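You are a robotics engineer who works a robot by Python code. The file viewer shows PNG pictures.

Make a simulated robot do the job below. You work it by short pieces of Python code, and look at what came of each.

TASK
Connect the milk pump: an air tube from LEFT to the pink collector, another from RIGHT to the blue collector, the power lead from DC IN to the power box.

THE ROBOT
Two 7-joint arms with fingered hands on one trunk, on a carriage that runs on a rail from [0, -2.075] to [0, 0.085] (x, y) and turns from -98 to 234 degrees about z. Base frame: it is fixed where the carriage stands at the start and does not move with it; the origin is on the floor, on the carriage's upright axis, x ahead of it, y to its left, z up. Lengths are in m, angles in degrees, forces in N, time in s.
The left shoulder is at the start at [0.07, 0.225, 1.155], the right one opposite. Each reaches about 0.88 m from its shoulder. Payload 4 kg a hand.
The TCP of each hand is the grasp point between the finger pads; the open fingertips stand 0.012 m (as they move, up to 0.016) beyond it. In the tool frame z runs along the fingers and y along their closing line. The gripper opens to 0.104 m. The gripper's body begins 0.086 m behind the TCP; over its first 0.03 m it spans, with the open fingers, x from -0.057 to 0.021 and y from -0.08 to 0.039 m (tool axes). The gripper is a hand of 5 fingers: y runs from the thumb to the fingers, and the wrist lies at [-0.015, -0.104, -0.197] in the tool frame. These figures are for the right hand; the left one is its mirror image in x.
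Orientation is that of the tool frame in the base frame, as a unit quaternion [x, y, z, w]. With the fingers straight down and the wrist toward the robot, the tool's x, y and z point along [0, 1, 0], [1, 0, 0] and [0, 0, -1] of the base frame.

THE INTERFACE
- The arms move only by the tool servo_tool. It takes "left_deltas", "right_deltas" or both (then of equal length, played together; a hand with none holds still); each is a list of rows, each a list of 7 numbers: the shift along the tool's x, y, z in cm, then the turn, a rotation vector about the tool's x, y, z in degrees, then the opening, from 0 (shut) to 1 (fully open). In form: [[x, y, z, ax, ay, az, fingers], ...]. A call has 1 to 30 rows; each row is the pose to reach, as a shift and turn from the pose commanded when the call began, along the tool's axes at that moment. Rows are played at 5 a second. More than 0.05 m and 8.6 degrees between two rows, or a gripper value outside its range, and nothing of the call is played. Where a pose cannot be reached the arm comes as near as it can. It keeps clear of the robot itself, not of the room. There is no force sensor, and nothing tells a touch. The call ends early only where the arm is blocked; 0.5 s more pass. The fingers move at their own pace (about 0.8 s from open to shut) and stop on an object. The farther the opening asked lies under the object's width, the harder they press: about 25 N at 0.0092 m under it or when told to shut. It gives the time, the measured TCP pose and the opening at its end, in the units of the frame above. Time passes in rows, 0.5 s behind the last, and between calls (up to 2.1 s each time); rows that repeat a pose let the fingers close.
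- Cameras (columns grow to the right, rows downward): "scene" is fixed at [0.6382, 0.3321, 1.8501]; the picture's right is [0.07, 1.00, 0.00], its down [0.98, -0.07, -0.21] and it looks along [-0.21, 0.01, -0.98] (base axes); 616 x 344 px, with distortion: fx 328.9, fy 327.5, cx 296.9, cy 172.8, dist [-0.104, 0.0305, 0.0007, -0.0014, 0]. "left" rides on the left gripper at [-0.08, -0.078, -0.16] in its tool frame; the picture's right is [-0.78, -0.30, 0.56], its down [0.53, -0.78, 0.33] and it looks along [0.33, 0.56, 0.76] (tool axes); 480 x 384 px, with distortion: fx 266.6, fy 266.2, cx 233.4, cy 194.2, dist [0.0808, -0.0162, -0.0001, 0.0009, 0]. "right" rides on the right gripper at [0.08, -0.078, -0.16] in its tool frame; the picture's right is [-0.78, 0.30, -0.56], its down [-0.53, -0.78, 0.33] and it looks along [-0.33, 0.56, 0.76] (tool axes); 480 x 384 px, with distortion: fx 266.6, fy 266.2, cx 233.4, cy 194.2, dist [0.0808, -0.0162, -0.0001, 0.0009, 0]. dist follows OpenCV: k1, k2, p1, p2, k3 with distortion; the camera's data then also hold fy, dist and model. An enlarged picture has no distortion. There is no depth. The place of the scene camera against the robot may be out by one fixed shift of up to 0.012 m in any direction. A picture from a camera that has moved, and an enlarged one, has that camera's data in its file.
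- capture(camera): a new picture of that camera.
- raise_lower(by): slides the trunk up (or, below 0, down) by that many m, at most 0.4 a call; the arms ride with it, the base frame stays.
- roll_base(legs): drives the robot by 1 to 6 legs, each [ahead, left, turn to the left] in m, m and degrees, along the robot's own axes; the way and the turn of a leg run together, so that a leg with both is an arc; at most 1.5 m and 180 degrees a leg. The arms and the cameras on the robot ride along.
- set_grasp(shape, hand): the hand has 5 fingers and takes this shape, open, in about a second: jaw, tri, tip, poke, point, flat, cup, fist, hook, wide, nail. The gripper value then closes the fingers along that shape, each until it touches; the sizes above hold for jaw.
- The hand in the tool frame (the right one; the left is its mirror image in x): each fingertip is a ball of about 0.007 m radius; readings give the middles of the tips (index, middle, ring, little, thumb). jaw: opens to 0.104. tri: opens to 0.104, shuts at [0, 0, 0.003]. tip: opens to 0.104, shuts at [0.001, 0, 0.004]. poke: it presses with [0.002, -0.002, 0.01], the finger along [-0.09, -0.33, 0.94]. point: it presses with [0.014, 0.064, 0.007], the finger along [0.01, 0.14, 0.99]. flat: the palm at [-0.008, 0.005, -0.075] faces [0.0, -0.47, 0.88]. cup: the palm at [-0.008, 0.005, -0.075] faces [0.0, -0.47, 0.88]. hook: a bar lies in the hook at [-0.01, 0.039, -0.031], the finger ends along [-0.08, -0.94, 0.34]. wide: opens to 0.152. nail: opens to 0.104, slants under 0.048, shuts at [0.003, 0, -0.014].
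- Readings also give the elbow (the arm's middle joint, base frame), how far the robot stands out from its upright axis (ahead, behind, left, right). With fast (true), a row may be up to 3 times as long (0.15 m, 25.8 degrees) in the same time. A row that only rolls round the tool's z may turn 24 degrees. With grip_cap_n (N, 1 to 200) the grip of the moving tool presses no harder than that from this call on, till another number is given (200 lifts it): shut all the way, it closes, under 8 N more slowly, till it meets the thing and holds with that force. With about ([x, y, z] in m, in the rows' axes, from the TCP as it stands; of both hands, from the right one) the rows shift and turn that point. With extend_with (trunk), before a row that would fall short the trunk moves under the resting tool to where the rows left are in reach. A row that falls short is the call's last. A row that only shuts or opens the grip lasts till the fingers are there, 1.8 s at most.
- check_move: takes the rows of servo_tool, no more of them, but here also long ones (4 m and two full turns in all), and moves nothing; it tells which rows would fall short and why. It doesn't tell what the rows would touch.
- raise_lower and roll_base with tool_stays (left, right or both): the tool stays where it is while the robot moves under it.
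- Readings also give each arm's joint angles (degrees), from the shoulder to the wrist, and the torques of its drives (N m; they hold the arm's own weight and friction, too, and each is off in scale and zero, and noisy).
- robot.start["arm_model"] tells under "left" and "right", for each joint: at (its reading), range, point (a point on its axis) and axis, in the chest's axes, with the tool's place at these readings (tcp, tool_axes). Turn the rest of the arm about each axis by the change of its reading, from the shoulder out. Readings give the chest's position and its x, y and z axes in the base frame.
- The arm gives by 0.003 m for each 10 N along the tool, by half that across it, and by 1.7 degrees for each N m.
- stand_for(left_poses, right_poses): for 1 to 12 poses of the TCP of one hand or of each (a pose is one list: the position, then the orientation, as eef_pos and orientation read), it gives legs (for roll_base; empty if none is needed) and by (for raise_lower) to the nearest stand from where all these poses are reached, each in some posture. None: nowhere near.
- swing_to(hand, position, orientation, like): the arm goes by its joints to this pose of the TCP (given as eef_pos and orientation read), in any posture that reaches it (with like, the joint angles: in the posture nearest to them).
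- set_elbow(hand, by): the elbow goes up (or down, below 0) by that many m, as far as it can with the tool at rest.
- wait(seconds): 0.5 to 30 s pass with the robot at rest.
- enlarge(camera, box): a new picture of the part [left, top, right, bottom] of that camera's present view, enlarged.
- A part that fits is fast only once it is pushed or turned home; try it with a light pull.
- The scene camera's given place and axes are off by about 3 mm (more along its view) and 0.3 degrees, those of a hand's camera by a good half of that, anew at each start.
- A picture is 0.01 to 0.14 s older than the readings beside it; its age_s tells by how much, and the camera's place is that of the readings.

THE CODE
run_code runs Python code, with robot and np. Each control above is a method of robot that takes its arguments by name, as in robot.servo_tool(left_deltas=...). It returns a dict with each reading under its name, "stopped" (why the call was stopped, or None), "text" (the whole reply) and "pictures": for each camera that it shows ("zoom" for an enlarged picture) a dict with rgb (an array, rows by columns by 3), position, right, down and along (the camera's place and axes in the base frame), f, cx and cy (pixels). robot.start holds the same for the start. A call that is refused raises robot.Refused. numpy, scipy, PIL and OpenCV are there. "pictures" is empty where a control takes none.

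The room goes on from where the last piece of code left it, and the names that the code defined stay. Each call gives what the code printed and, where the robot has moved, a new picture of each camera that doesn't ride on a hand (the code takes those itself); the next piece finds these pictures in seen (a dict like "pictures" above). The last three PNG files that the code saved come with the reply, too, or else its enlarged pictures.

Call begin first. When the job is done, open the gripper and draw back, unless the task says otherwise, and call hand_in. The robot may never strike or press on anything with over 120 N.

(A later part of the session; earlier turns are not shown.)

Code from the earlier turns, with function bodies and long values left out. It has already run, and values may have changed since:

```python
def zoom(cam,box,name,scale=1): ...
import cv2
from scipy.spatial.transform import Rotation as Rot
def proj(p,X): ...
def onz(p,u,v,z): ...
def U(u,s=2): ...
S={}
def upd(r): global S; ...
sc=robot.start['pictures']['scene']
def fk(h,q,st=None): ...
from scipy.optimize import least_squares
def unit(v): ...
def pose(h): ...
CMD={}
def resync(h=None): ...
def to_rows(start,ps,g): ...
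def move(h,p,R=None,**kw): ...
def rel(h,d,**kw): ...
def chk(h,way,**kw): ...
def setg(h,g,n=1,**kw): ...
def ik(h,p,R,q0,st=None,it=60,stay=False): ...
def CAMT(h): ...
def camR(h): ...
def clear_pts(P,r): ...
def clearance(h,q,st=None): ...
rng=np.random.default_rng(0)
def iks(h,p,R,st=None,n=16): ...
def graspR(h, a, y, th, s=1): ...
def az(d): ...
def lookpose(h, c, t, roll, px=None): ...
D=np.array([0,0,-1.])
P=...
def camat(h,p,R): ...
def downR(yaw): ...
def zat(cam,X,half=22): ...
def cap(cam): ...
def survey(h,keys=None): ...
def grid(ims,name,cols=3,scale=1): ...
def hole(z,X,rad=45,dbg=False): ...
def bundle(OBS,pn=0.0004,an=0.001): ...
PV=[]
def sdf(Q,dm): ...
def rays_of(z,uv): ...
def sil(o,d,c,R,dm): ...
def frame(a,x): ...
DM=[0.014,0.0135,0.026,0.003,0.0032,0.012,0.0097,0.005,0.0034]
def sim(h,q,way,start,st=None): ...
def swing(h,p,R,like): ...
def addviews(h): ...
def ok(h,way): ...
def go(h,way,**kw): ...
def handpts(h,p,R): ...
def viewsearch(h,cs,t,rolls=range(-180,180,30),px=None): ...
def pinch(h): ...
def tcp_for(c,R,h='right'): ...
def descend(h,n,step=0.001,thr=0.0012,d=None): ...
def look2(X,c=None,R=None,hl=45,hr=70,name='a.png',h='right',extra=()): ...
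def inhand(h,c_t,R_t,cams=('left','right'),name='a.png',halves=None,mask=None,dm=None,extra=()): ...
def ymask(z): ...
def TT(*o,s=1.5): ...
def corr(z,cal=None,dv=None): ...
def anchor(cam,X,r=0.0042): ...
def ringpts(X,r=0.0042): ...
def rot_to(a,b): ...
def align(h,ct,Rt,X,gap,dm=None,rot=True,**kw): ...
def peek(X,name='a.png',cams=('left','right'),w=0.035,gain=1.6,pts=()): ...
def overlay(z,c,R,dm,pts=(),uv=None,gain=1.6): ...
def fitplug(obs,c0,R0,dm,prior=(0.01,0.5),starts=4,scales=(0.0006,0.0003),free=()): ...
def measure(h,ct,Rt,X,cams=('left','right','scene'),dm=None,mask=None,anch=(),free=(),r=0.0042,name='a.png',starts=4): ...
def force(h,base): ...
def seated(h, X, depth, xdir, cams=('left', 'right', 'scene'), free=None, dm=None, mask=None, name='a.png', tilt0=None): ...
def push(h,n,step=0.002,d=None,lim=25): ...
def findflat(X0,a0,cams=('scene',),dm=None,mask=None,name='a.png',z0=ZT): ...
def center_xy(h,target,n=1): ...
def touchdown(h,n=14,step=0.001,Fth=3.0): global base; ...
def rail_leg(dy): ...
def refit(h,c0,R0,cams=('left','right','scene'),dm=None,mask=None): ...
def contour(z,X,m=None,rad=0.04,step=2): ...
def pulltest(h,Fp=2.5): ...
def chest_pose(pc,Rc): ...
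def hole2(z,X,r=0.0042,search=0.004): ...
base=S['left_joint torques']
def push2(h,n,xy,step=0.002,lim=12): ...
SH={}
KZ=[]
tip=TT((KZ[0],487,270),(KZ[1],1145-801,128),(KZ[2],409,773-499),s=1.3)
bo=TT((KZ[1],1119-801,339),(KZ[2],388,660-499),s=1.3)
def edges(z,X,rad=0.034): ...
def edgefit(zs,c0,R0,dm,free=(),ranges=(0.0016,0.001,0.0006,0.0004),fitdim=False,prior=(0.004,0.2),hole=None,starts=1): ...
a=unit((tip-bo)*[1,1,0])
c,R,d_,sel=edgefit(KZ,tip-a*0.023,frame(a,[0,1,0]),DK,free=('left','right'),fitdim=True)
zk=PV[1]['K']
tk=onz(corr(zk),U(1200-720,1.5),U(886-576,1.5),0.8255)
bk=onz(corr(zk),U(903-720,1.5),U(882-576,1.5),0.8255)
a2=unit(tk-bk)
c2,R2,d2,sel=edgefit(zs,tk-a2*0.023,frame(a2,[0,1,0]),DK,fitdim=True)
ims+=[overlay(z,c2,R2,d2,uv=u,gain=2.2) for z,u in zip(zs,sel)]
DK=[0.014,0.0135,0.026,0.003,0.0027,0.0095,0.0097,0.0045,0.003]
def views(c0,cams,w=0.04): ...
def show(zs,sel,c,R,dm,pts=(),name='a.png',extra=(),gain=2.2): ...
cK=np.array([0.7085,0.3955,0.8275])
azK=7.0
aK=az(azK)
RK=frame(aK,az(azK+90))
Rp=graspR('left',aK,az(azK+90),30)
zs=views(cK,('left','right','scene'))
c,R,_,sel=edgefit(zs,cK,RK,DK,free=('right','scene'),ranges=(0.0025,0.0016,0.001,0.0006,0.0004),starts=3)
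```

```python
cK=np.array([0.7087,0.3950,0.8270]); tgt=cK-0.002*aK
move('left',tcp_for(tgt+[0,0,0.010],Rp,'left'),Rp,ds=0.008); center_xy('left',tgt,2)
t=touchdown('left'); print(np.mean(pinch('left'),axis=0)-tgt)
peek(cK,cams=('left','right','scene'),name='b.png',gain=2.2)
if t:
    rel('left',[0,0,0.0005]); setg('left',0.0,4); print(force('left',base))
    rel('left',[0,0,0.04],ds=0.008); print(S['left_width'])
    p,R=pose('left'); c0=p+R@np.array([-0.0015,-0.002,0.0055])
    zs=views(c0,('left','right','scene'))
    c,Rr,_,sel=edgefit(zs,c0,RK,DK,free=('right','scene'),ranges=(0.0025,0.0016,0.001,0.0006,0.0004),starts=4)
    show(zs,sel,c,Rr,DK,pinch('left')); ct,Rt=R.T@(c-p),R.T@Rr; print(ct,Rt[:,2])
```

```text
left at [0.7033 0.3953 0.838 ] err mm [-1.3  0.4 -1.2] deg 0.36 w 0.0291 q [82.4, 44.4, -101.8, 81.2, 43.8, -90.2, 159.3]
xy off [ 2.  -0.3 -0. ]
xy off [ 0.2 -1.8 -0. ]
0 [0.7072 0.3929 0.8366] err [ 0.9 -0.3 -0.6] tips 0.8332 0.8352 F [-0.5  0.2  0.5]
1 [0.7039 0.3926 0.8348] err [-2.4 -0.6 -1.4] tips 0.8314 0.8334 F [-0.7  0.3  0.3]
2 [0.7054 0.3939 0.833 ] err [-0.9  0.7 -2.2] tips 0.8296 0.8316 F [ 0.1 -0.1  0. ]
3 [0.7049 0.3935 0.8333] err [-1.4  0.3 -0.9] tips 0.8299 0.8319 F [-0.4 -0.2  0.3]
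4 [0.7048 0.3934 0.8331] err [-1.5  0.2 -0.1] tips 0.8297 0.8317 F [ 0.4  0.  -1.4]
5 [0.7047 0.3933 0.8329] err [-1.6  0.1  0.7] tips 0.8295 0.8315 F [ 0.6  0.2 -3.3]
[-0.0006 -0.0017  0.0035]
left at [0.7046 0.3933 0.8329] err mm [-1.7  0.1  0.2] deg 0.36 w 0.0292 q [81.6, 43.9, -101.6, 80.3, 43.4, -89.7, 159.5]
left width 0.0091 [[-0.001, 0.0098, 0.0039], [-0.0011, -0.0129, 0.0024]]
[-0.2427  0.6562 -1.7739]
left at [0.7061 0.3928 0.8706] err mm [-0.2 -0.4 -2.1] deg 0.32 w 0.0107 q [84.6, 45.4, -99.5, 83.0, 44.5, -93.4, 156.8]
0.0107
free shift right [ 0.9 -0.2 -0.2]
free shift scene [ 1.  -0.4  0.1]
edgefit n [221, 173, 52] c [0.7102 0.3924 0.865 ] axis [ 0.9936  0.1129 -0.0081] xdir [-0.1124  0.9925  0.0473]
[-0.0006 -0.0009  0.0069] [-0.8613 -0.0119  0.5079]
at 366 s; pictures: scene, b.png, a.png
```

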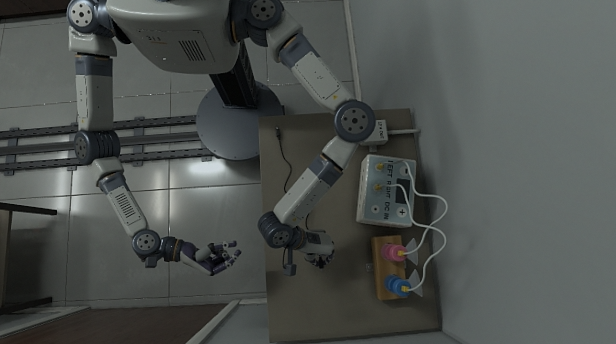

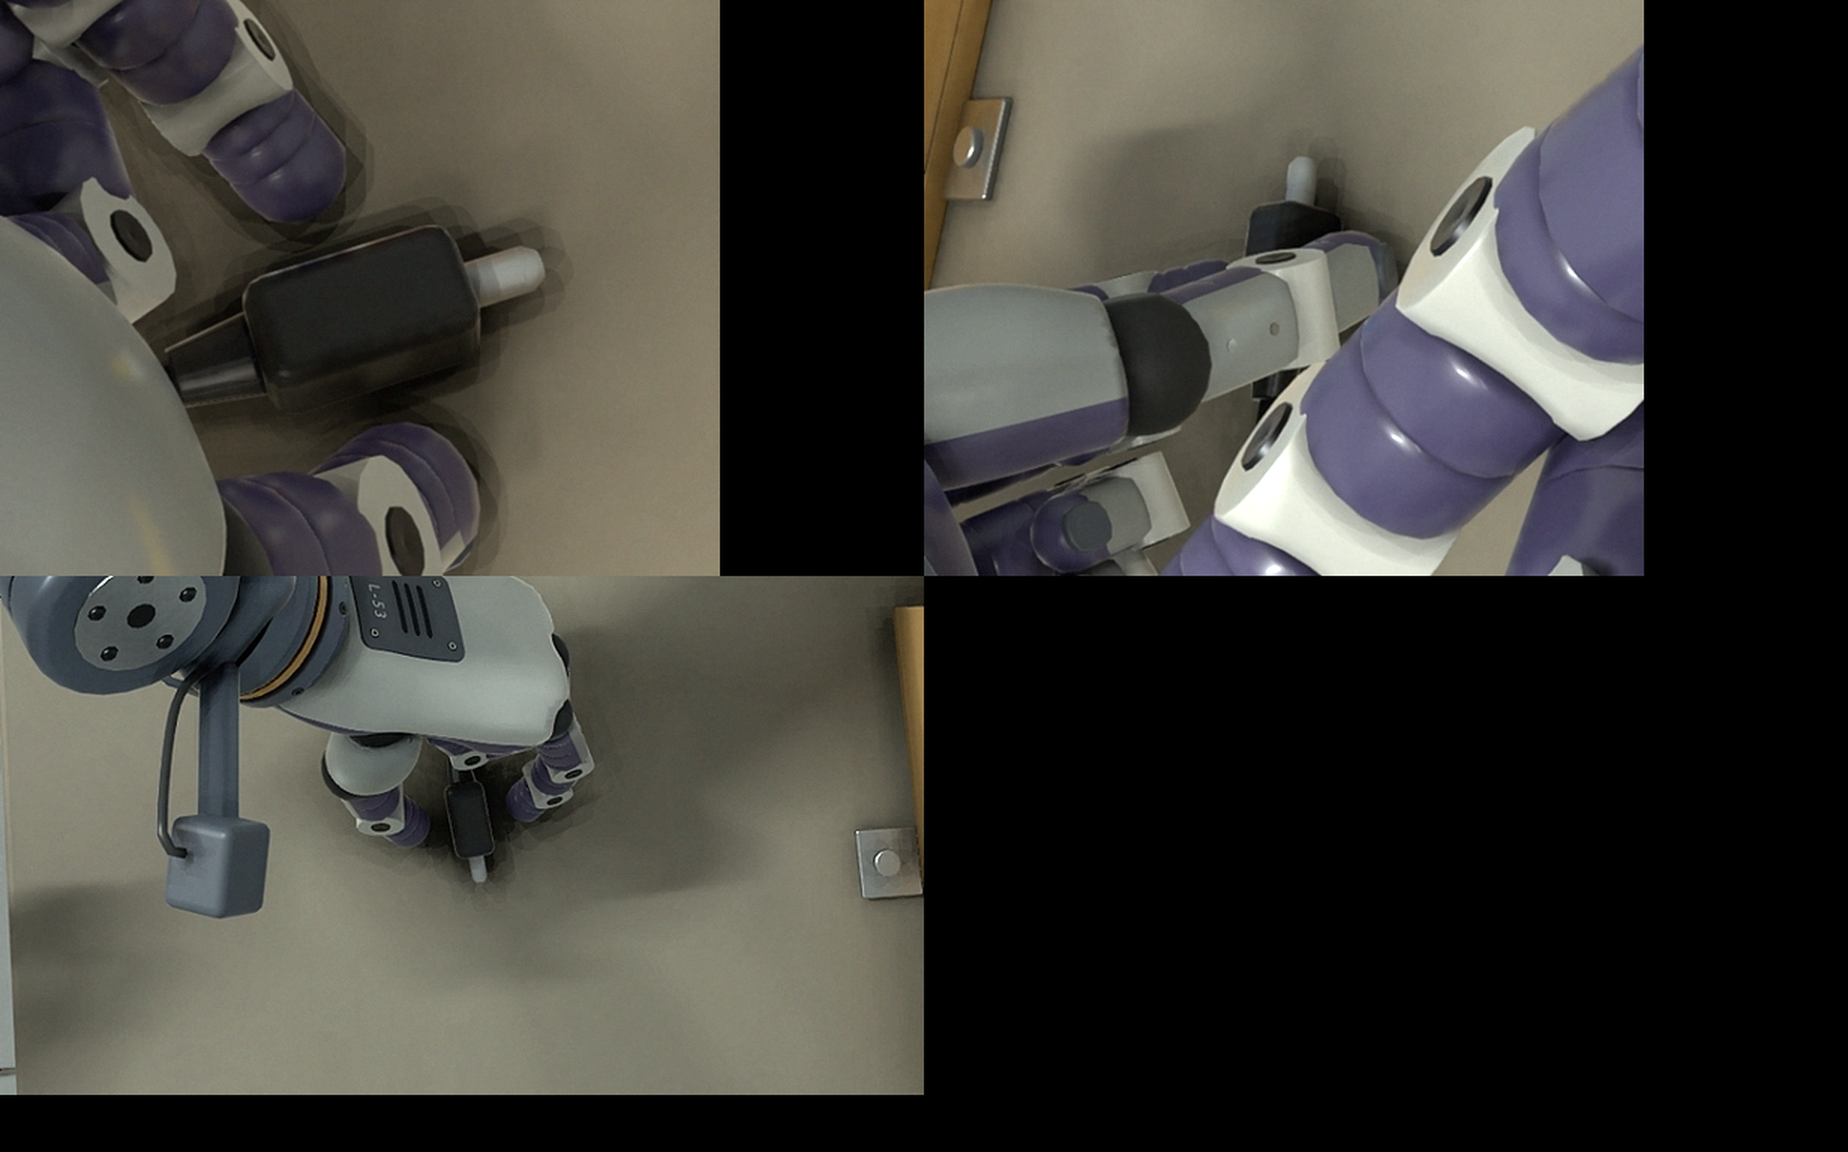

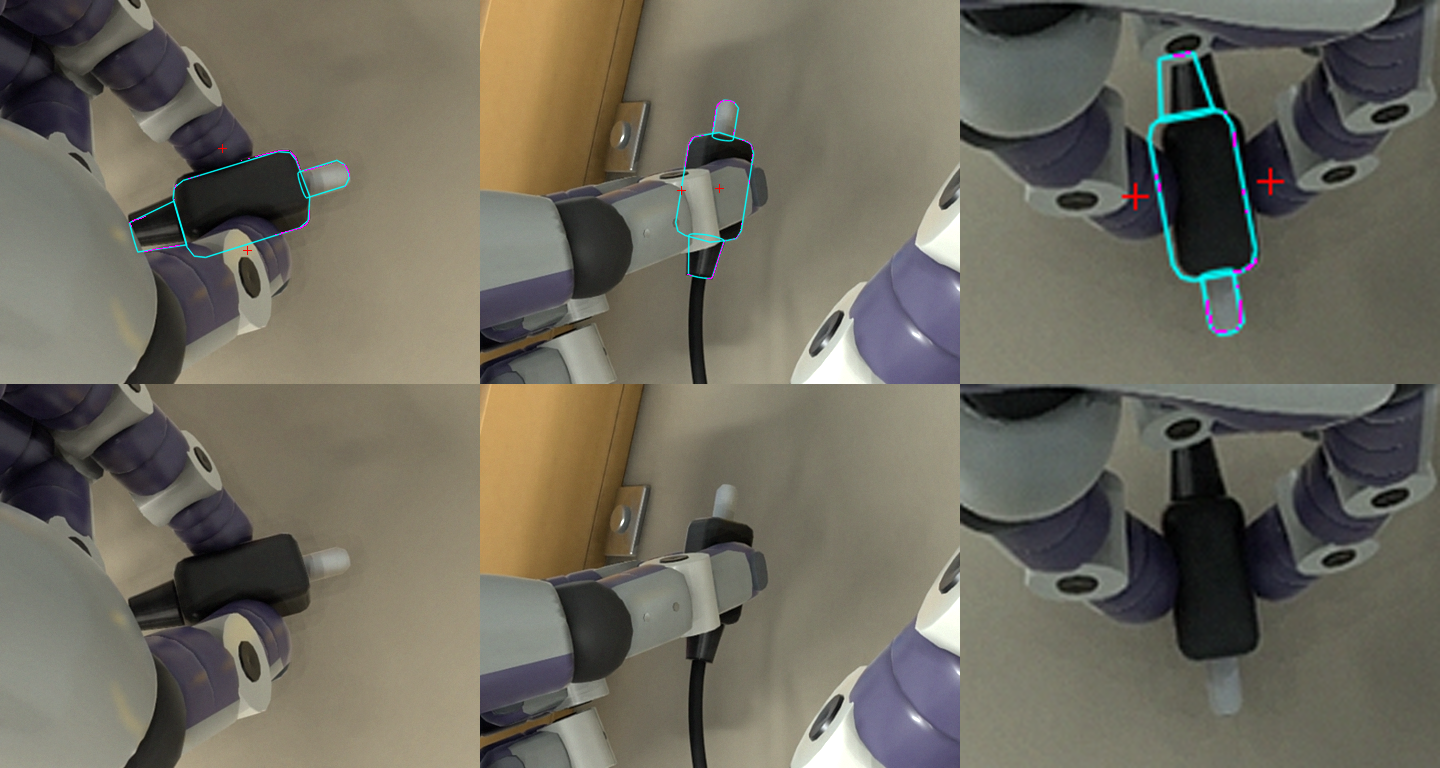

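```python
for ya in (35,45,55):
    Ri=graspR('left',D,az(ya),30); Rm=graspR('left',0.7*az(-10)+0.7*D,az(75),30)
    way=[((0.67,0.42,0.95),Rp),((0.61,0.47,0.99),Rm),((0.575,0.53,0.985),Ri),(P['DC']+[0,0,0.015],Ri)]
    print(ya); ok('left',way); chk('left',way)
o=viewsearch('right',[(0.38,0.12,1.03),(0.40,0.17,1.02)],P['DC'],rolls=range(-30,180,30))
```

```text
35
plan [ 1.     0.093  0.301 94.941] [ 104.   55. -127.   91.   45. -106.   56.]
every row is in reach
left fingertips at the last pose, as now bent (base frame): [[0.571, 0.565, 0.927], [0.589, 0.518, 0.968], [0.585, 0.519, 0.985], [0.583, 0.519, 0.998], [0.552, 0.551, 0.929]]
45
plan [ 1.     0.093  0.3   94.941] [ 104.   50. -128.   82.   53. -109.   60.]
every row is in reach
left fingertips at the last pose, as now bent (base frame): [[0.569, 0.566, 0.927], [0.596, 0.523, 0.968], [0.591, 0.523, 0.985], [0.589, 0.523, 0.998], [0.554, 0.549, 0.929]]
55
plan [ 1.     0.093  0.289 94.941] [ 104.   45. -133.   72.   63. -109.   62.]
every row is in reach
left fingertips at the last pose, as now bent (base frame): [[0.567, 0.567, 0.927], [0.601, 0.529, 0.968], [0.597, 0.528, 0.985], [0.595, 0.528, 0.998], [0.555, 0.547, 0.929]]
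0 (0.38, 0.12, 1.03) -30 tcp [0.513 0.24  0.953] q [ 63.  13. -76.  97.  55. -24.  13.] m 36 cl 0.105 0.191 0.176
1 (0.38, 0.12, 1.03) 0 tcp [0.483 0.244 0.921] q [ 55.  14. -75.  98.  50. -22.  40.] m 37 cl 0.075 0.157 0.176
2 (0.38, 0.12, 1.03) 30 tcp [0.444 0.258 0.907] q [ 44.  12. -71. 102.  42. -26.  67.] m 35 cl 0.053 0.128 0.142
3 (0.38, 0.12, 1.03) 60 tcp [0.405 0.276 0.916] q [ 33.   9. -67. 107.  33. -32.  96.] m 32 cl 0.035 0.109 0.093
4 (0.38, 0.12, 1.03) 90 tcp [0.377 0.295 0.944] q [  91.   -1. -124.  112.  152.   44.   65.] m 12 cl 0.047 0.107 0.11
5 (0.4, 0.17, 1.02) -30 tcp [0.533 0.289 0.942] q [ 64.   4. -77.  86.  56. -21.  11.] m 27 cl 0.094 0.158 0.19
6 (0.4, 0.17, 1.02) 0 tcp [0.503 0.294 0.91 ] q [ 56.   5. -76.  87.  51. -21.  37.] m 28 cl 0.064 0.12 0.174
7 (0.4, 0.17, 1.02) 30 tcp [0.464 0.307 0.896] q [ 42.   3. -69.  91.  44. -26.  61.] m 26 cl 0.042 0.089 0.126
8 (0.4, 0.17, 1.02) 60 tcp [0.425 0.326 0.905] q [ 33.   0. -66.  96.  33. -31.  92.] m 23 cl 0.024 0.071 0.08
9 (0.4, 0.17, 1.02) 90 tcp [0.398 0.345 0.933] q [  90.   -9. -123.  101.  154.   40.   68.] m 10 cl 0.036 0.075 0.124
at 366 s; pictures: scene
```

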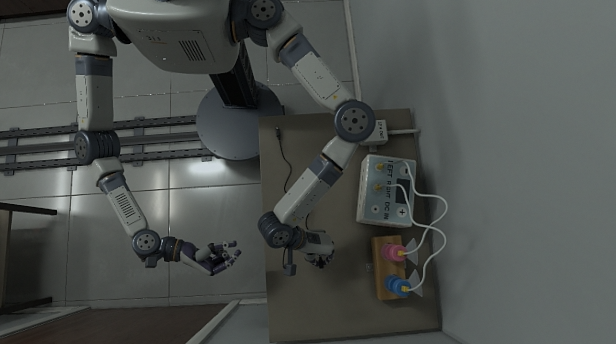

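```python
Ri=graspR('left',D,az(42),30); R1=graspR('left',0.95*az(-20)+0.3*D,az(70),30); Rm=graspR('left',0.5*az(-40)+0.85*D,az(50),30)
way=[((0.68,0.41,0.93),R1),((0.61,0.47,0.975),Rm),((0.575,0.53,0.975),Ri),(P['DC']+[0,0,0.015],Ri)]
hd=S['robot x, y, heading'][2]
for zc in (S['chest position'][2],1.22,1.30):
    st=(0.07,hd,zc); q,e=ik('left',*CMD['left'],S['left_joint angles'],st); w,q2=sim('left',q,way,CMD['left'],st); print(zc,np.round(q),w,np.round(q2))
```

```text
1.1377 [  85.   46. -100.   83.   45.  -93.  156.] [ 1.     0.093  0.303 88.652] [ 101.   53. -123.   85.   47. -110.   57.]
1.22 [  77.   42. -102.   77.   41.  -86.  161.] [ 7.194  0.093  0.295 81.01 ] [  92.   49. -125.   79.   48. -103.   64.]
1.3 [  70.   37. -104.   66.   39.  -78.  164.] [12.751  0.093  0.279 73.289] [  82.   43. -127.   69.   50.  -95.   69.]
at 366 s; pictures: none, as the robot has not moved
```

```python
r=upd(robot.raise_lower(by=0.13,tool_stays='left')); resync(); print(S['chest position'],S['left_eef_pos'],S['left_joint angles'],S['right_eef_pos'],S['left_width'])
VR=lookpose('right',np.array([0.39,0.11,1.05]),P['DC'],10); print(VR[0]); go('right',[VR])
go('left',way[:3],ds=0.015,da=5); print(S['left_elbow'])
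grid([cap('left'),cap('right')],'b.png',scale=1.5)
zoom('scene',[255,110,440,290],'c.png',2);
```

```text
[0.0005, 0.0712, 1.2687] [0.7046, 0.3922, 0.8703] [73.1, 38.6, -104.1, 70.5, 40.2, -81.3, 164.1] [0.648, 0.1642, 1.1019] 0.011
[0.4757 0.2364 0.9284]
plan [29.719  0.168  0.155 12.34 ] [ 45.  13. -79.  86.  77. -12.  13.]
right at [0.4761 0.2373 0.9307] err mm [0.4 0.9 2.3] deg 0.34 w 0.0092 q [45.3, 13.0, -78.6, 85.4, 78.4, -12.5, 10.9]
plan [11.81   0.135  0.286 76.033] [  91.   44. -126.   76.   52. -103.   66.]
left at [0.5762 0.5318 0.9766] err mm [1.2 1.8 1.6] deg 0.6 w 0.0118 q [90.8, 43.8, -126.2, 75.5, 51.1, -103.2, 65.4]
[0.3809, 0.4766, 1.2637]
at 377 s; pictures: scene, b.png, c.png
```

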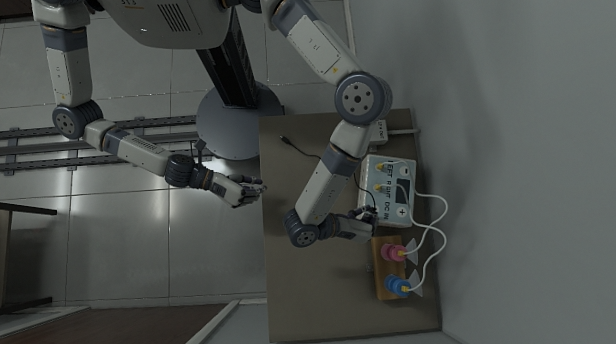

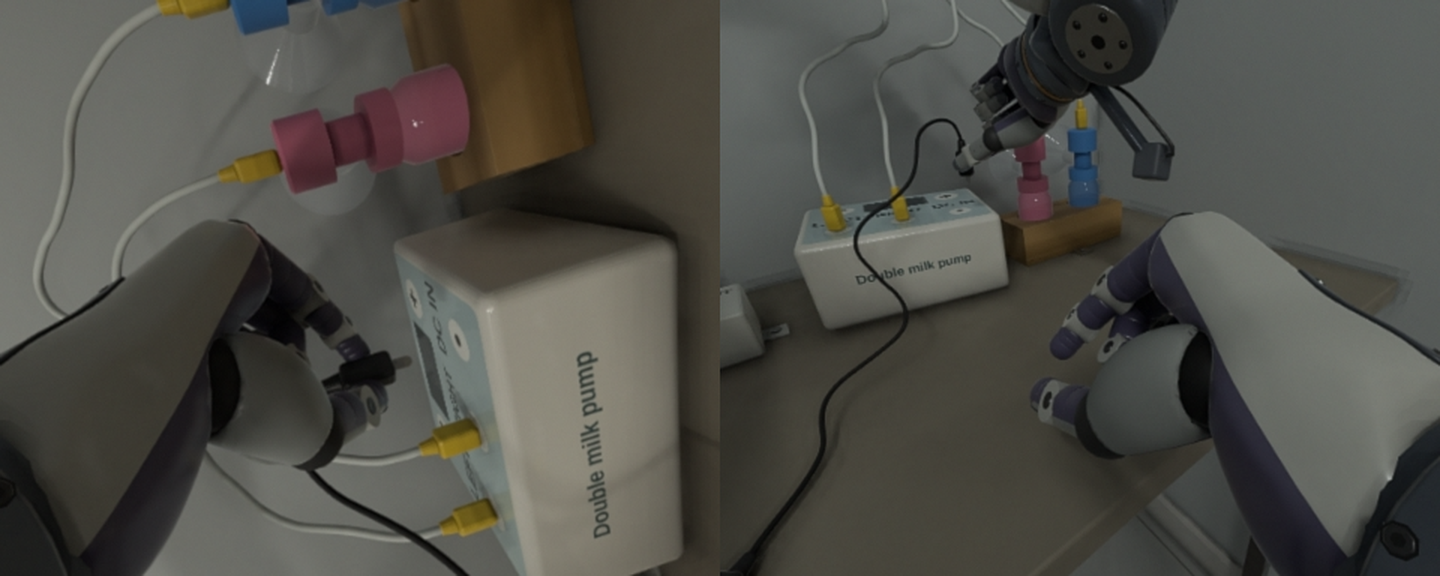

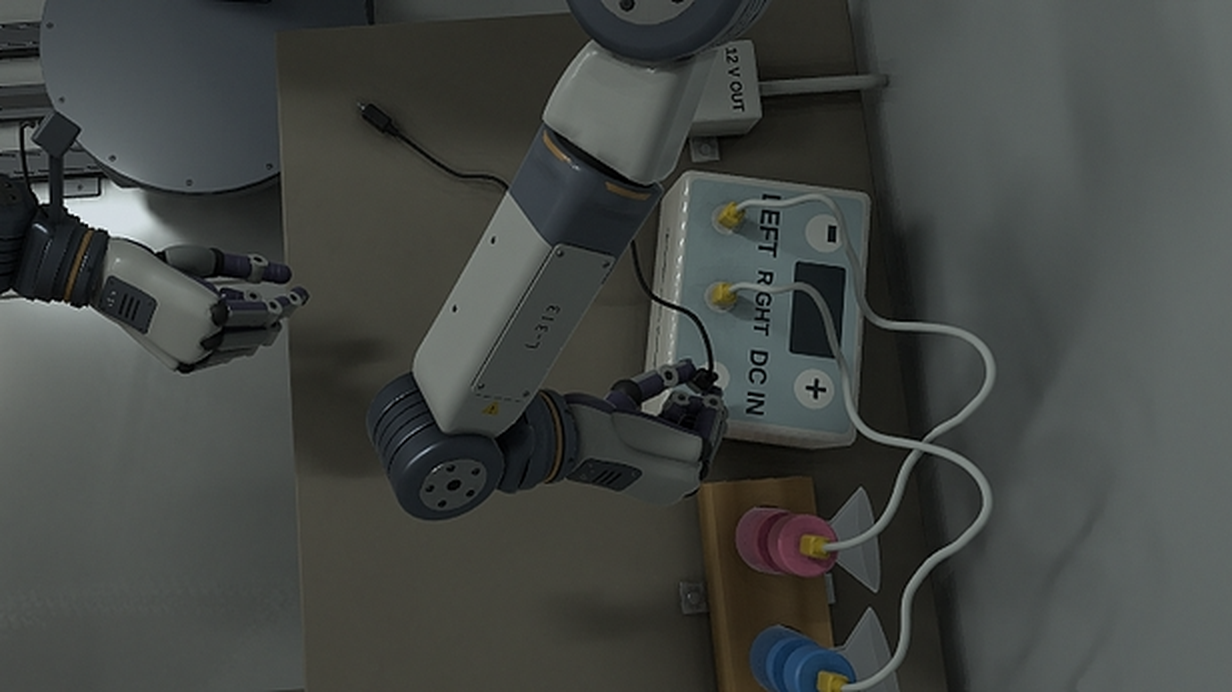

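```python
def measureK(h,ct,Rt,X,cams=('left','right','scene'),anch=('left','right'),free=(),starts=4,name='a.png',hole=None,ranges=(0.0022,0.0014,0.0009,0.0006,0.0004)):
    p,R=pose(h); c0=p+R@ct; az_=[anchor(cam,X,0.0036) for cam in anch]
    zs=views(c0+R@Rt[:,2]*0.010,cams,0.036)
    c,Rr,_,sel=edgefit(zs,c0,R@Rt,DK,free=free,ranges=ranges,starts=starts,hole=hole); tip=c+Rr[:,2]*(DK[2]/2+DK[5])
    show(zs,sel,c,Rr,DK,[tip,X],name=name)
    if az_: grid([overlay(z,None,None,DK,[X]+ringpts(X,0.0036),gain=2)[:,:480] for z in az_],'anch.png')
    ct,Rt=R.T@(c-p),R.T@Rr
    print('in hand c',np.round(ct*1000,1),'axis',Rt[:,2],'| tip-hole mm',np.round((tip-X)*1000,1),'tilt',round(np.degrees(np.arccos(-Rr[2,2])),1))
    return ct,Rt
SH={}; anchor('scene',P['box'],0.0034); SH['scene']=np.array([-0.0002,0,0])
align('left',ct,Rt,P['DC'],0.014,dm=DK)
ct,Rt=measureK('left',ct,Rt,P['DC'])
```

```text
scene anchor shift mm [-4.2 -3.5  0.5] score 0.01
left at [0.5693 0.5523 0.9585] err mm [1.6 1.  1.6] deg 0.22 w 0.0118 q [89.2, 46.3, -126.4, 75.8, 49.2, -100.2, 67.1]
   expected tip-hole [ 0.5 -1.  14. ]
left anchor shift mm [-2.1 -0.9 -0.5] score 0.38
right anchor shift mm [-1.5  0.2 -1.2] score 0.34
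edgefit n [421, 243, 37] c [0.5646 0.5546 0.9546] axis [ 0.0143 -0.0285 -0.9995] xdir [ 0.7579  0.6523 -0.0077]
in hand c [-0.8 -2.   6.2] axis [-0.8734 -0.0186  0.4866] | tip-hole mm [ 0.3 -2.8 14.2] tilt 1.8
at 379 s; pictures: scene, a.png, anch.png
```

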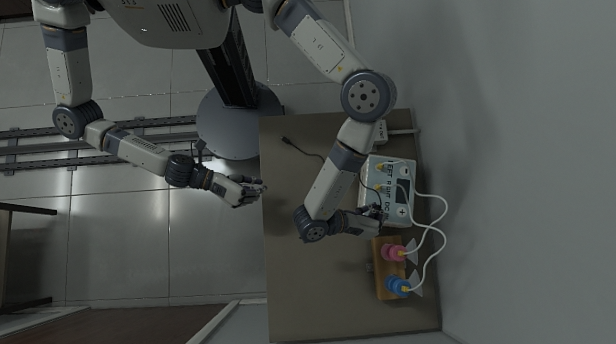

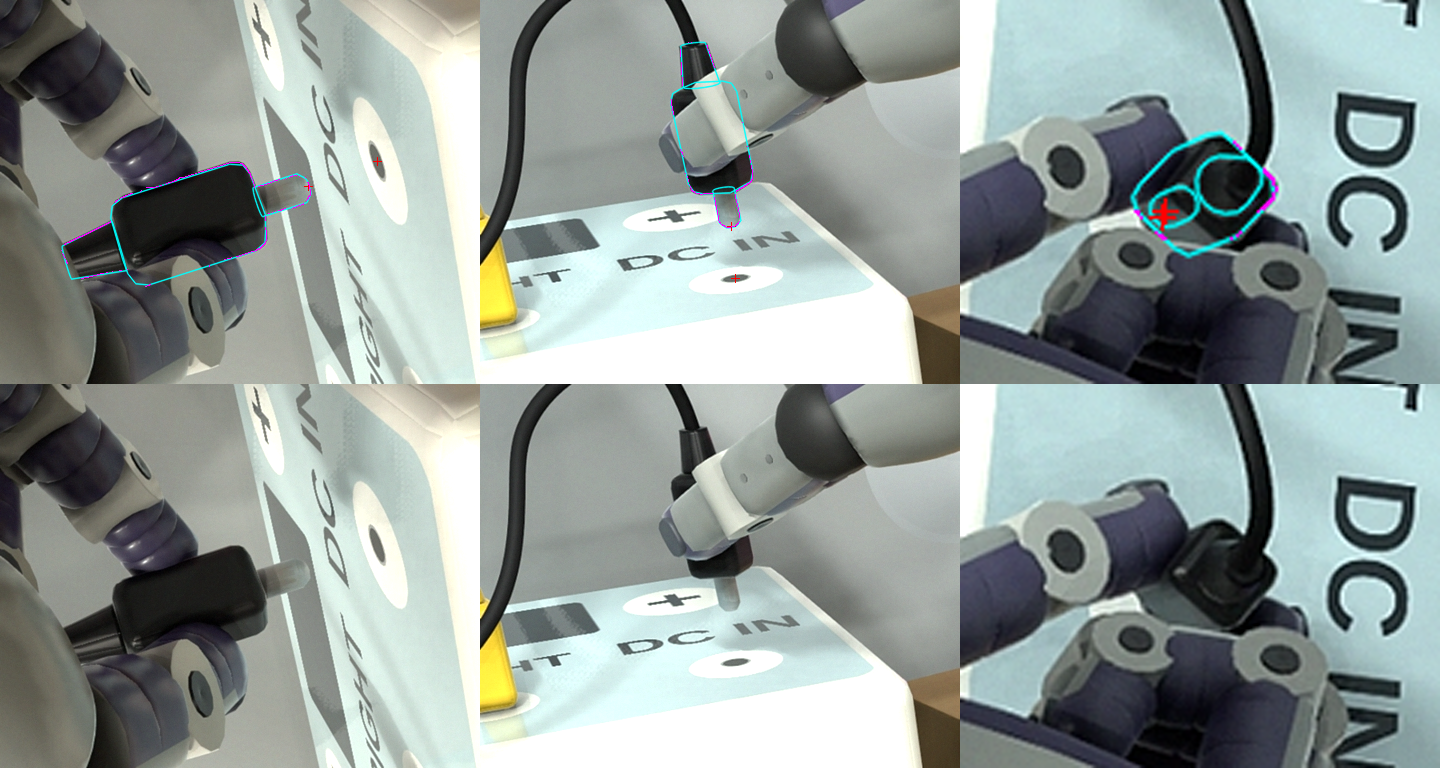

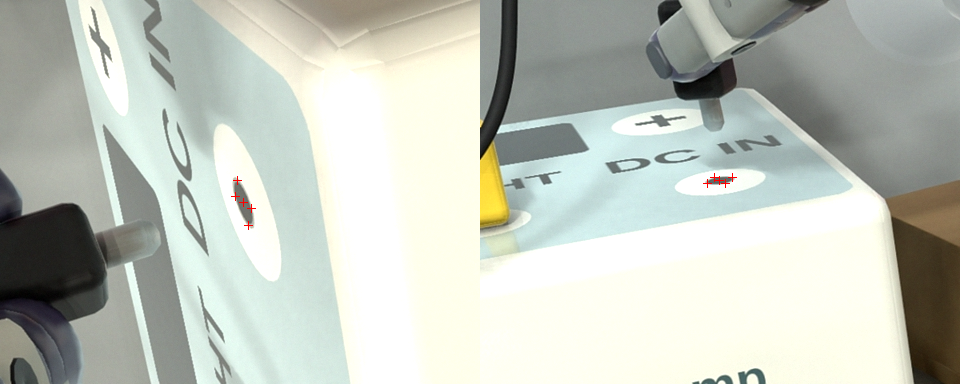

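```python
align('left',ct,Rt,P['DC'],0.0035,dm=DK)
ct,Rt=measureK('left',ct,Rt,P['DC'])
```

```text
left at [0.5696 0.5542 0.9472] err mm [1.9 0.8 1.2] deg 0.28 w 0.012 q [87.2, 44.8, -126.7, 73.4, 48.8, -100.0, 67.1]
   expected tip-hole [ 0.3 -0.2  3. ]
left anchor shift mm [-0.6 -0.3 -0.2] score 0.21
right anchor shift mm [-1.4  0.2 -1.3] score 0.3
edgefit n [428, 222, 57] c [0.5646 0.5563 0.9436] axis [ 0.0174  0.0181 -0.9997] xdir [0.7353 0.6773 0.0251]
in hand c [-0.7 -2.4  6. ] axis [-0.872   0.0084  0.4895] | tip-hole mm [ 0.4 -0.1  3.2] tilt 1.4
at 380 s; pictures: scene, a.png, anch.png
```

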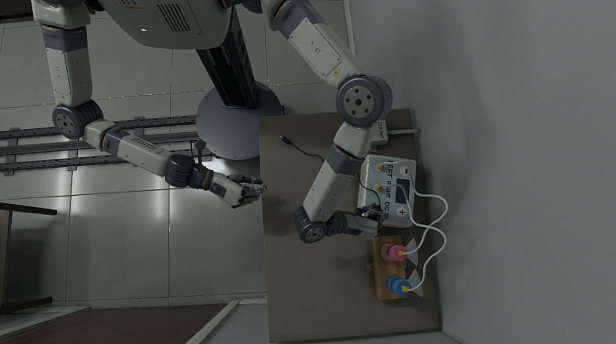

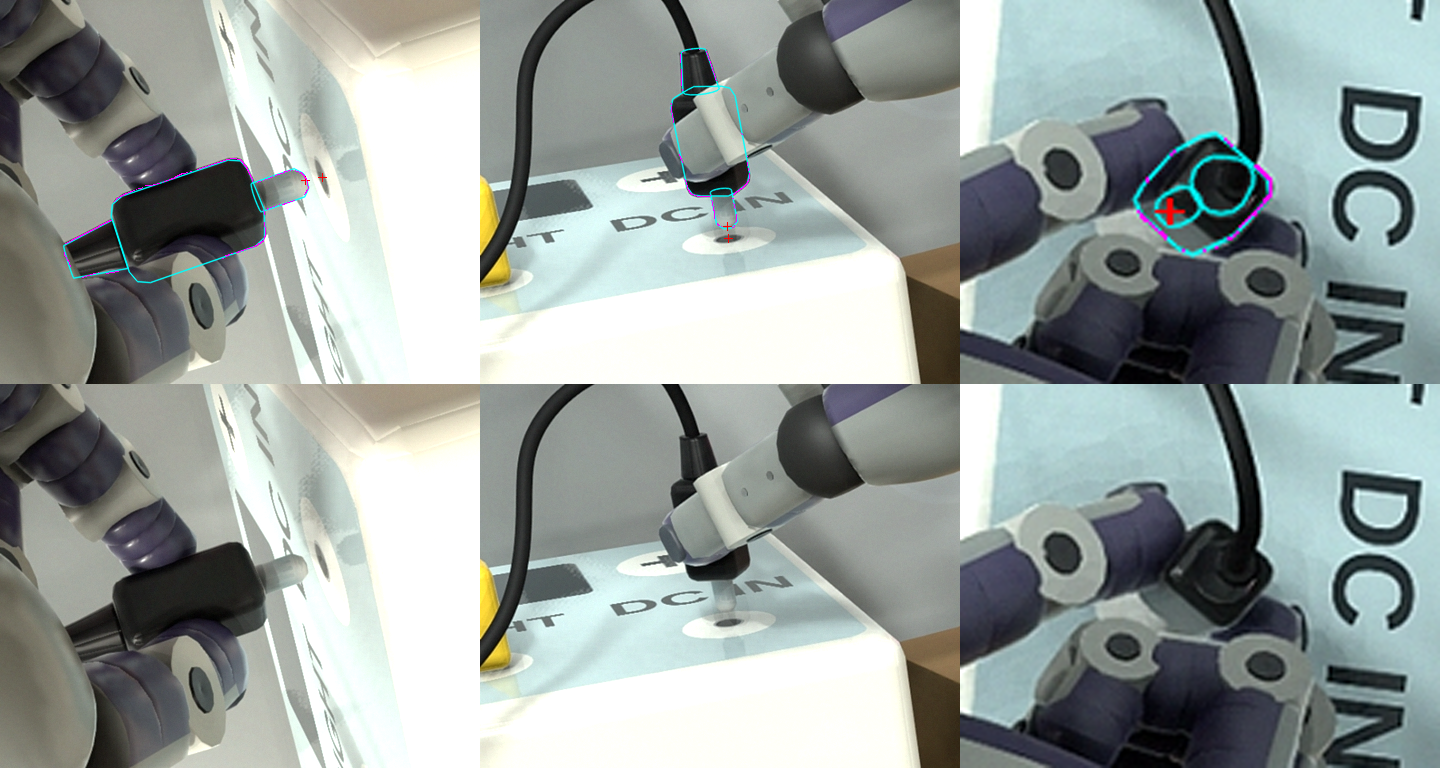

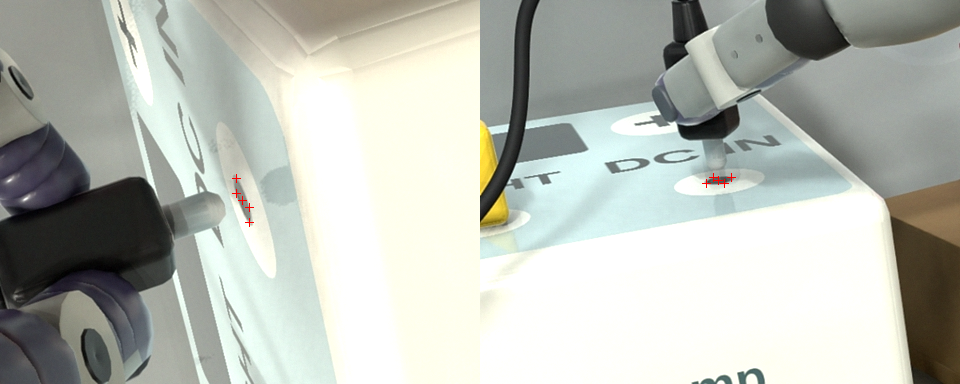

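```python
rel('left',[-0.0002,0.0001,-0.0015]); base=S['left_joint torques']
push('left',3,0.002,lim=4)
peek(P['DC']+[0,0,0.012],w=0.03,gain=1.8)
```

```text
left at [0.568  0.5554 0.9462] err mm [0.5 1.9 1.7] deg 0.28 w 0.012 q [87.1, 44.9, -126.7, 73.6, 48.8, -100.0, 67.3]
0 tcp [0.5693 0.5537 0.9437] err [1.8 0.2 1.2] w 0.012 F [ 0.2 -0.6 -0.1]
1 tcp [0.5691 0.5539 0.9432] err [1.6 0.4 2.7] w 0.012 F [-0.1 -0.5 -2. ]
2 tcp [0.569  0.5549 0.9412] err [1.5 1.4 2.7] w 0.012 F [-0.7 -0.9 -4.1]
at 382 s; pictures: scene, a.png
```

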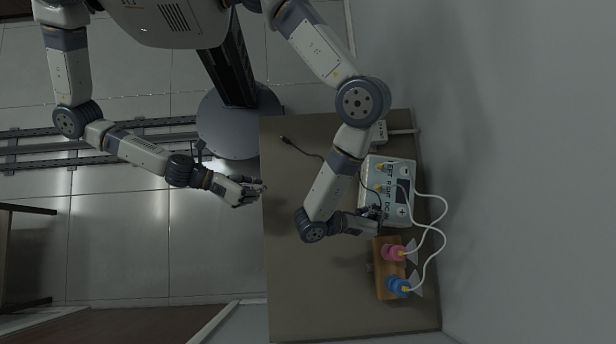

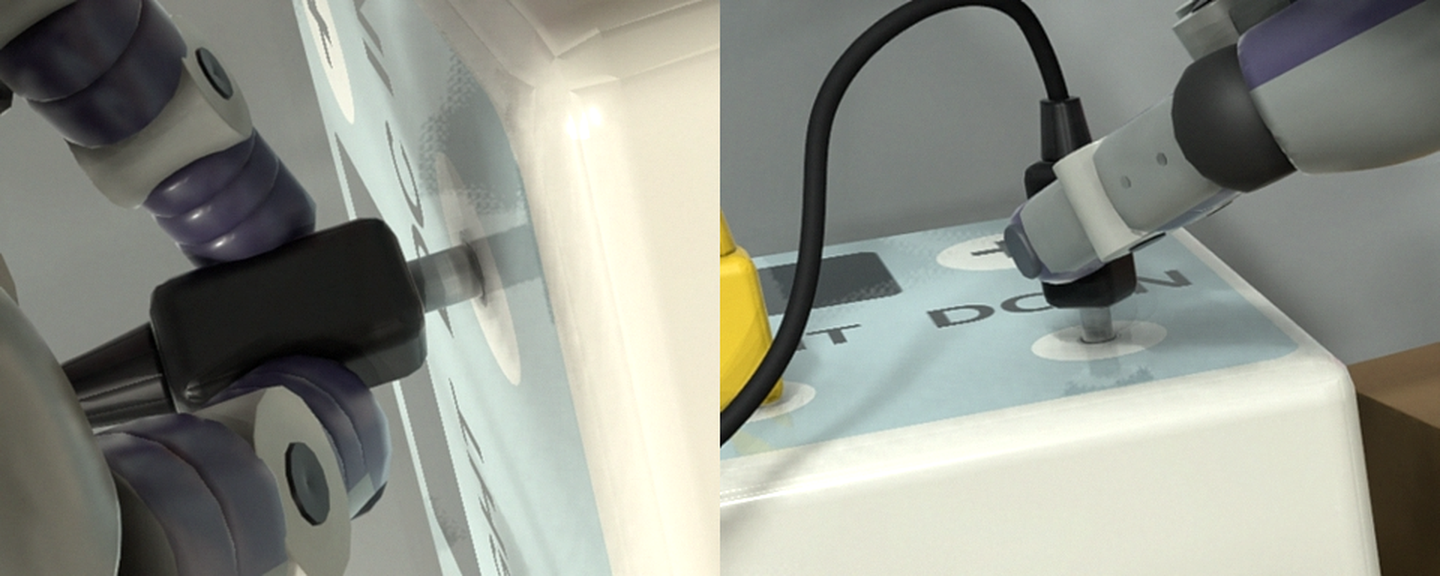

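```python
push('left',6,0.002,lim=9.5)
ct,Rt=measureK('left',ct,Rt,P['DC'],anch=(),free=('left',),hole=P['DC'],starts=6)
```

```text
0 tcp [0.5693 0.5545 0.9397] err [1.8 1.  3.2] w 0.0093 F [ 0.2  0.5 -5.2]
1 tcp [0.5685 0.5537 0.9386] err [1.  0.2 4.1] w 0.0092 F [ 1.   0.9 -7.5]
2 tcp [0.5704 0.5549 0.9385] err [2.9 1.4 6. ] w 0.0091 F [  0.5   1.1 -10. ]
free shift left [-0.7 -0.5 -1.4]
edgefit n [288, 162, 52] c [0.5648 0.5572 0.935 ] axis [-0.0201 -0.0242 -0.9995] xdir [ 0.7655  0.6427 -0.031 ]
in hand c [-0.4 -2.7  6.4] axis [-0.8743 -0.0516  0.4827] | tip-hole mm [-0.2 -0.2 -5.4] tilt 1.8
at 384 s; pictures: scene, a.png
```

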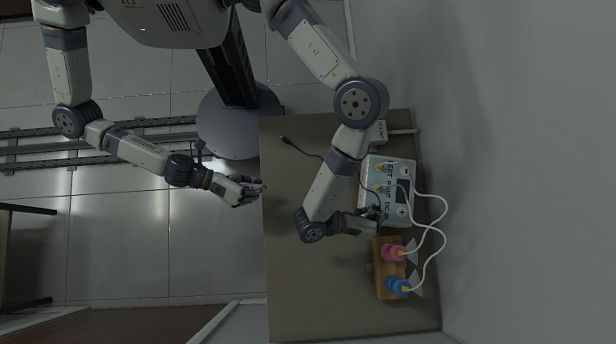

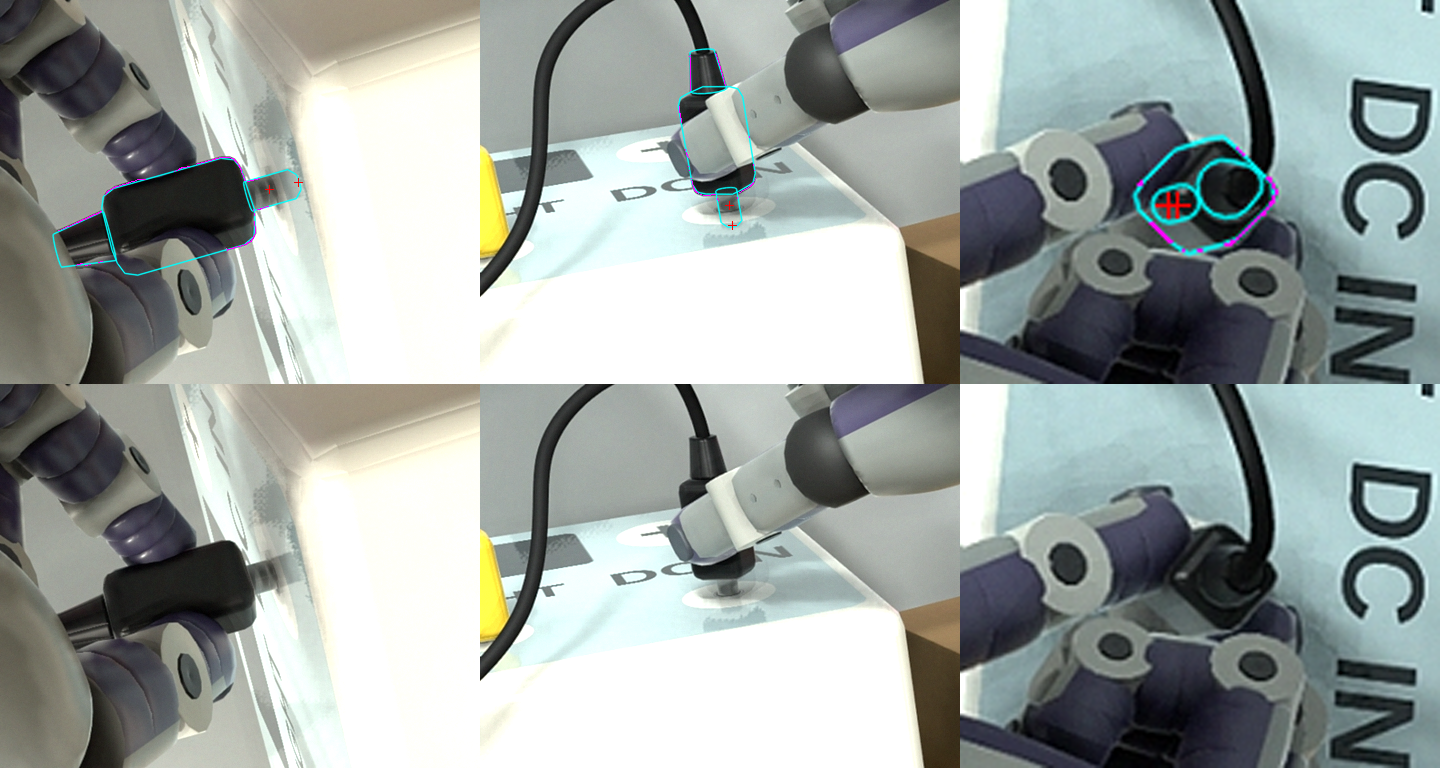

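```python
rel('left',[-0.0004,-0.0004,0]); push('left',7,0.002,lim=18)
ct,Rt=measureK('left',ct,Rt,P['DC'],anch=(),free=('left',),hole=P['DC'],starts=6)
```

```text
left at [0.5703 0.5544 0.9382] err mm [3.2 1.3 5.7] deg 0.32 w 0.0088 q [85.5, 44.0, -126.3, 71.9, 48.5, -99.3, 67.6]
0 tcp [0.57   0.5532 0.937 ] err [2.9 0.1 6.5] w 0.0088 F [ -0.4   0.4 -11.3]
1 tcp [0.569  0.5541 0.9336] err [1.9 1.  5.1] w 0.0088 F [-0.1  1.1 -9.7]
2 tcp [0.5691 0.5541 0.9331] err [2.  1.  6.6] w 0.0088 F [  0.3   2.  -11.9]
3 tcp [0.5695 0.5532 0.9324] err [2.4 0.1 7.9] w 0.0088 F [  0.1   1.7 -14.6]
4 tcp [0.5694 0.5531 0.9321] err [2.3 0.  9.6] w 0.0088 F [  1.    1.8 -19.1]
free shift left [-1.2 -0.5 -0.5]
edgefit n [195, 141, 62] c [0.5646 0.5567 0.9294] axis [-0.0024  0.0025 -1.    ] xdir [ 0.739   0.6737 -0.    ]
in hand c [ 0.5 -1.2  6.5] axis [-0.8725 -0.0262  0.4879] | tip-hole mm [ -0.   0. -11.] tilt 0.2
at 388 s; pictures: scene, a.png
```

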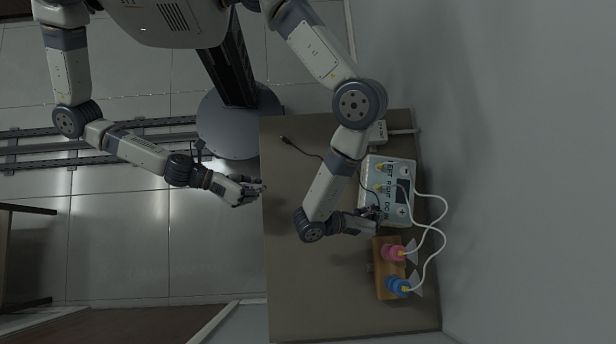

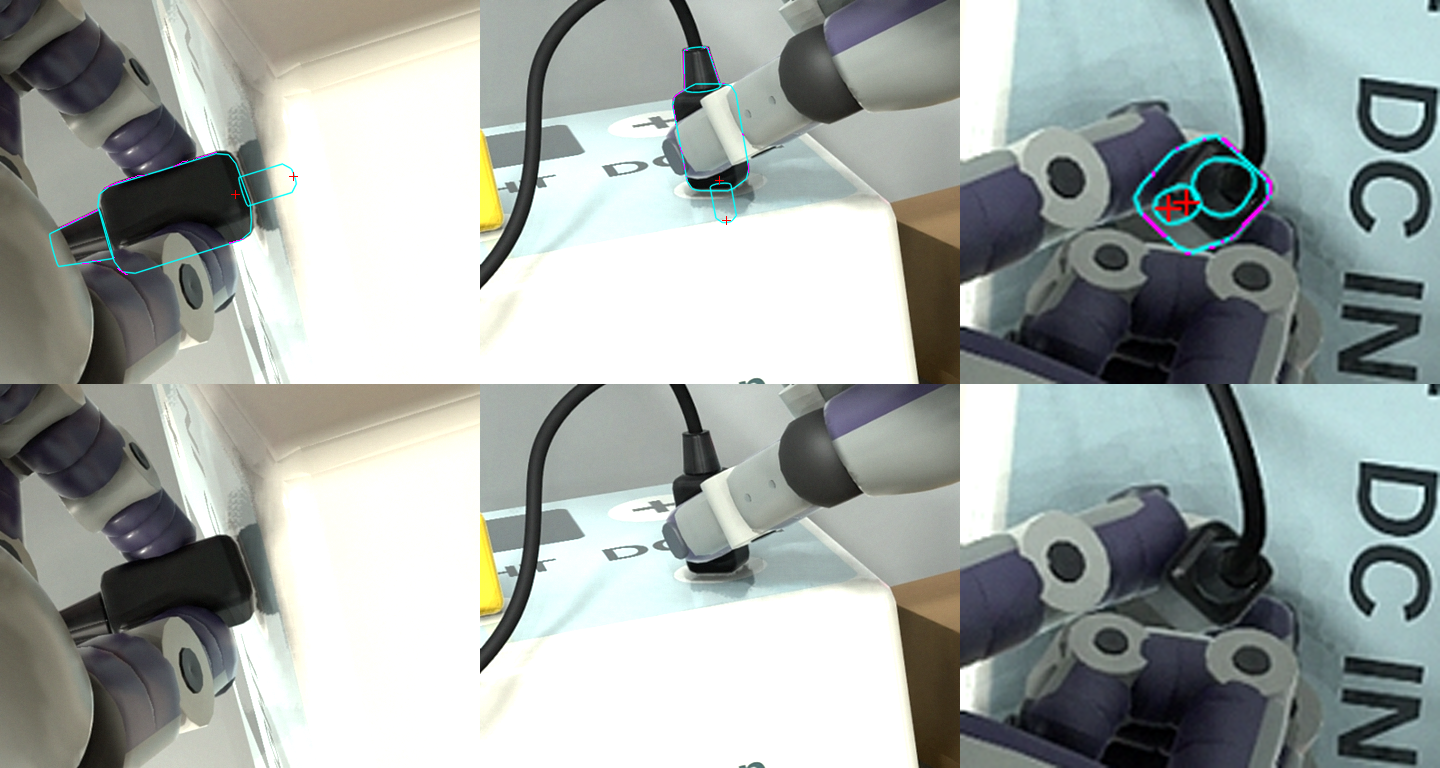

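```python
pulltest('left',2.0)
rel('left',[0,0,-0.0015]); setg('left',0.3,2)
p,R=CMD['left']; hdir=unit(R[:,2]*[1,1,0])
rel('left',-0.035*hdir+[0,0,0.004],ds=0.01); rel('left',[0.02,-0.07,0.04])
peek(P['DC']+[0,0,0.012],w=0.04)
zoom('scene',[255,110,440,290],'c.png',2);
```

```text
0 tcp [0.5695 0.5532 0.9327] err [2.4 0.1 6.2] w 0.0088 F [  0.9   1.1 -11.9]
0 tcp [0.5681 0.5547 0.9343] err [1.  1.6 3.8] w 0.0086 F [ 0.7  0.6 -5.6]
0 tcp [0.568  0.5548 0.9348] err [0.9 1.7 2.8] w 0.0086 F [-0. -0. -1.]
0 tcp [0.568  0.555  0.9347] err [0.9 1.9 1.2] w 0.0085 F [-1.4  0.4  1.6]
0 tcp [0.5676 0.5547 0.9353] err [0.5 1.6 0.3] w 0.0085 F [-1.8  0.3  4.4]
left at [0.5676 0.5547 0.9354] err mm [0.5 1.6 1.9] deg 0.35 w 0.0085 q [85.4, 44.5, -125.9, 72.5, 48.3, -99.5, 67.5]
left width 0.0315 [[0.0011, 0.0231, 0.0045], [-0.0009, -0.0239, 0.0025]]
left at [0.5917 0.5288 0.939 ] err mm [1.5 2.  1.5] deg 0.34 w 0.0315 q [84.3, 38.9, -124.9, 66.2, 50.2, -99.6, 65.9]
left at [0.6111 0.4585 0.979 ] err mm [0.9 1.7 1.5] deg 0.34 w 0.0315 q [88.3, 32.0, -123.4, 65.7, 54.4, -106.6, 64.7]
at 396 s; pictures: scene, a.png, c.png
```

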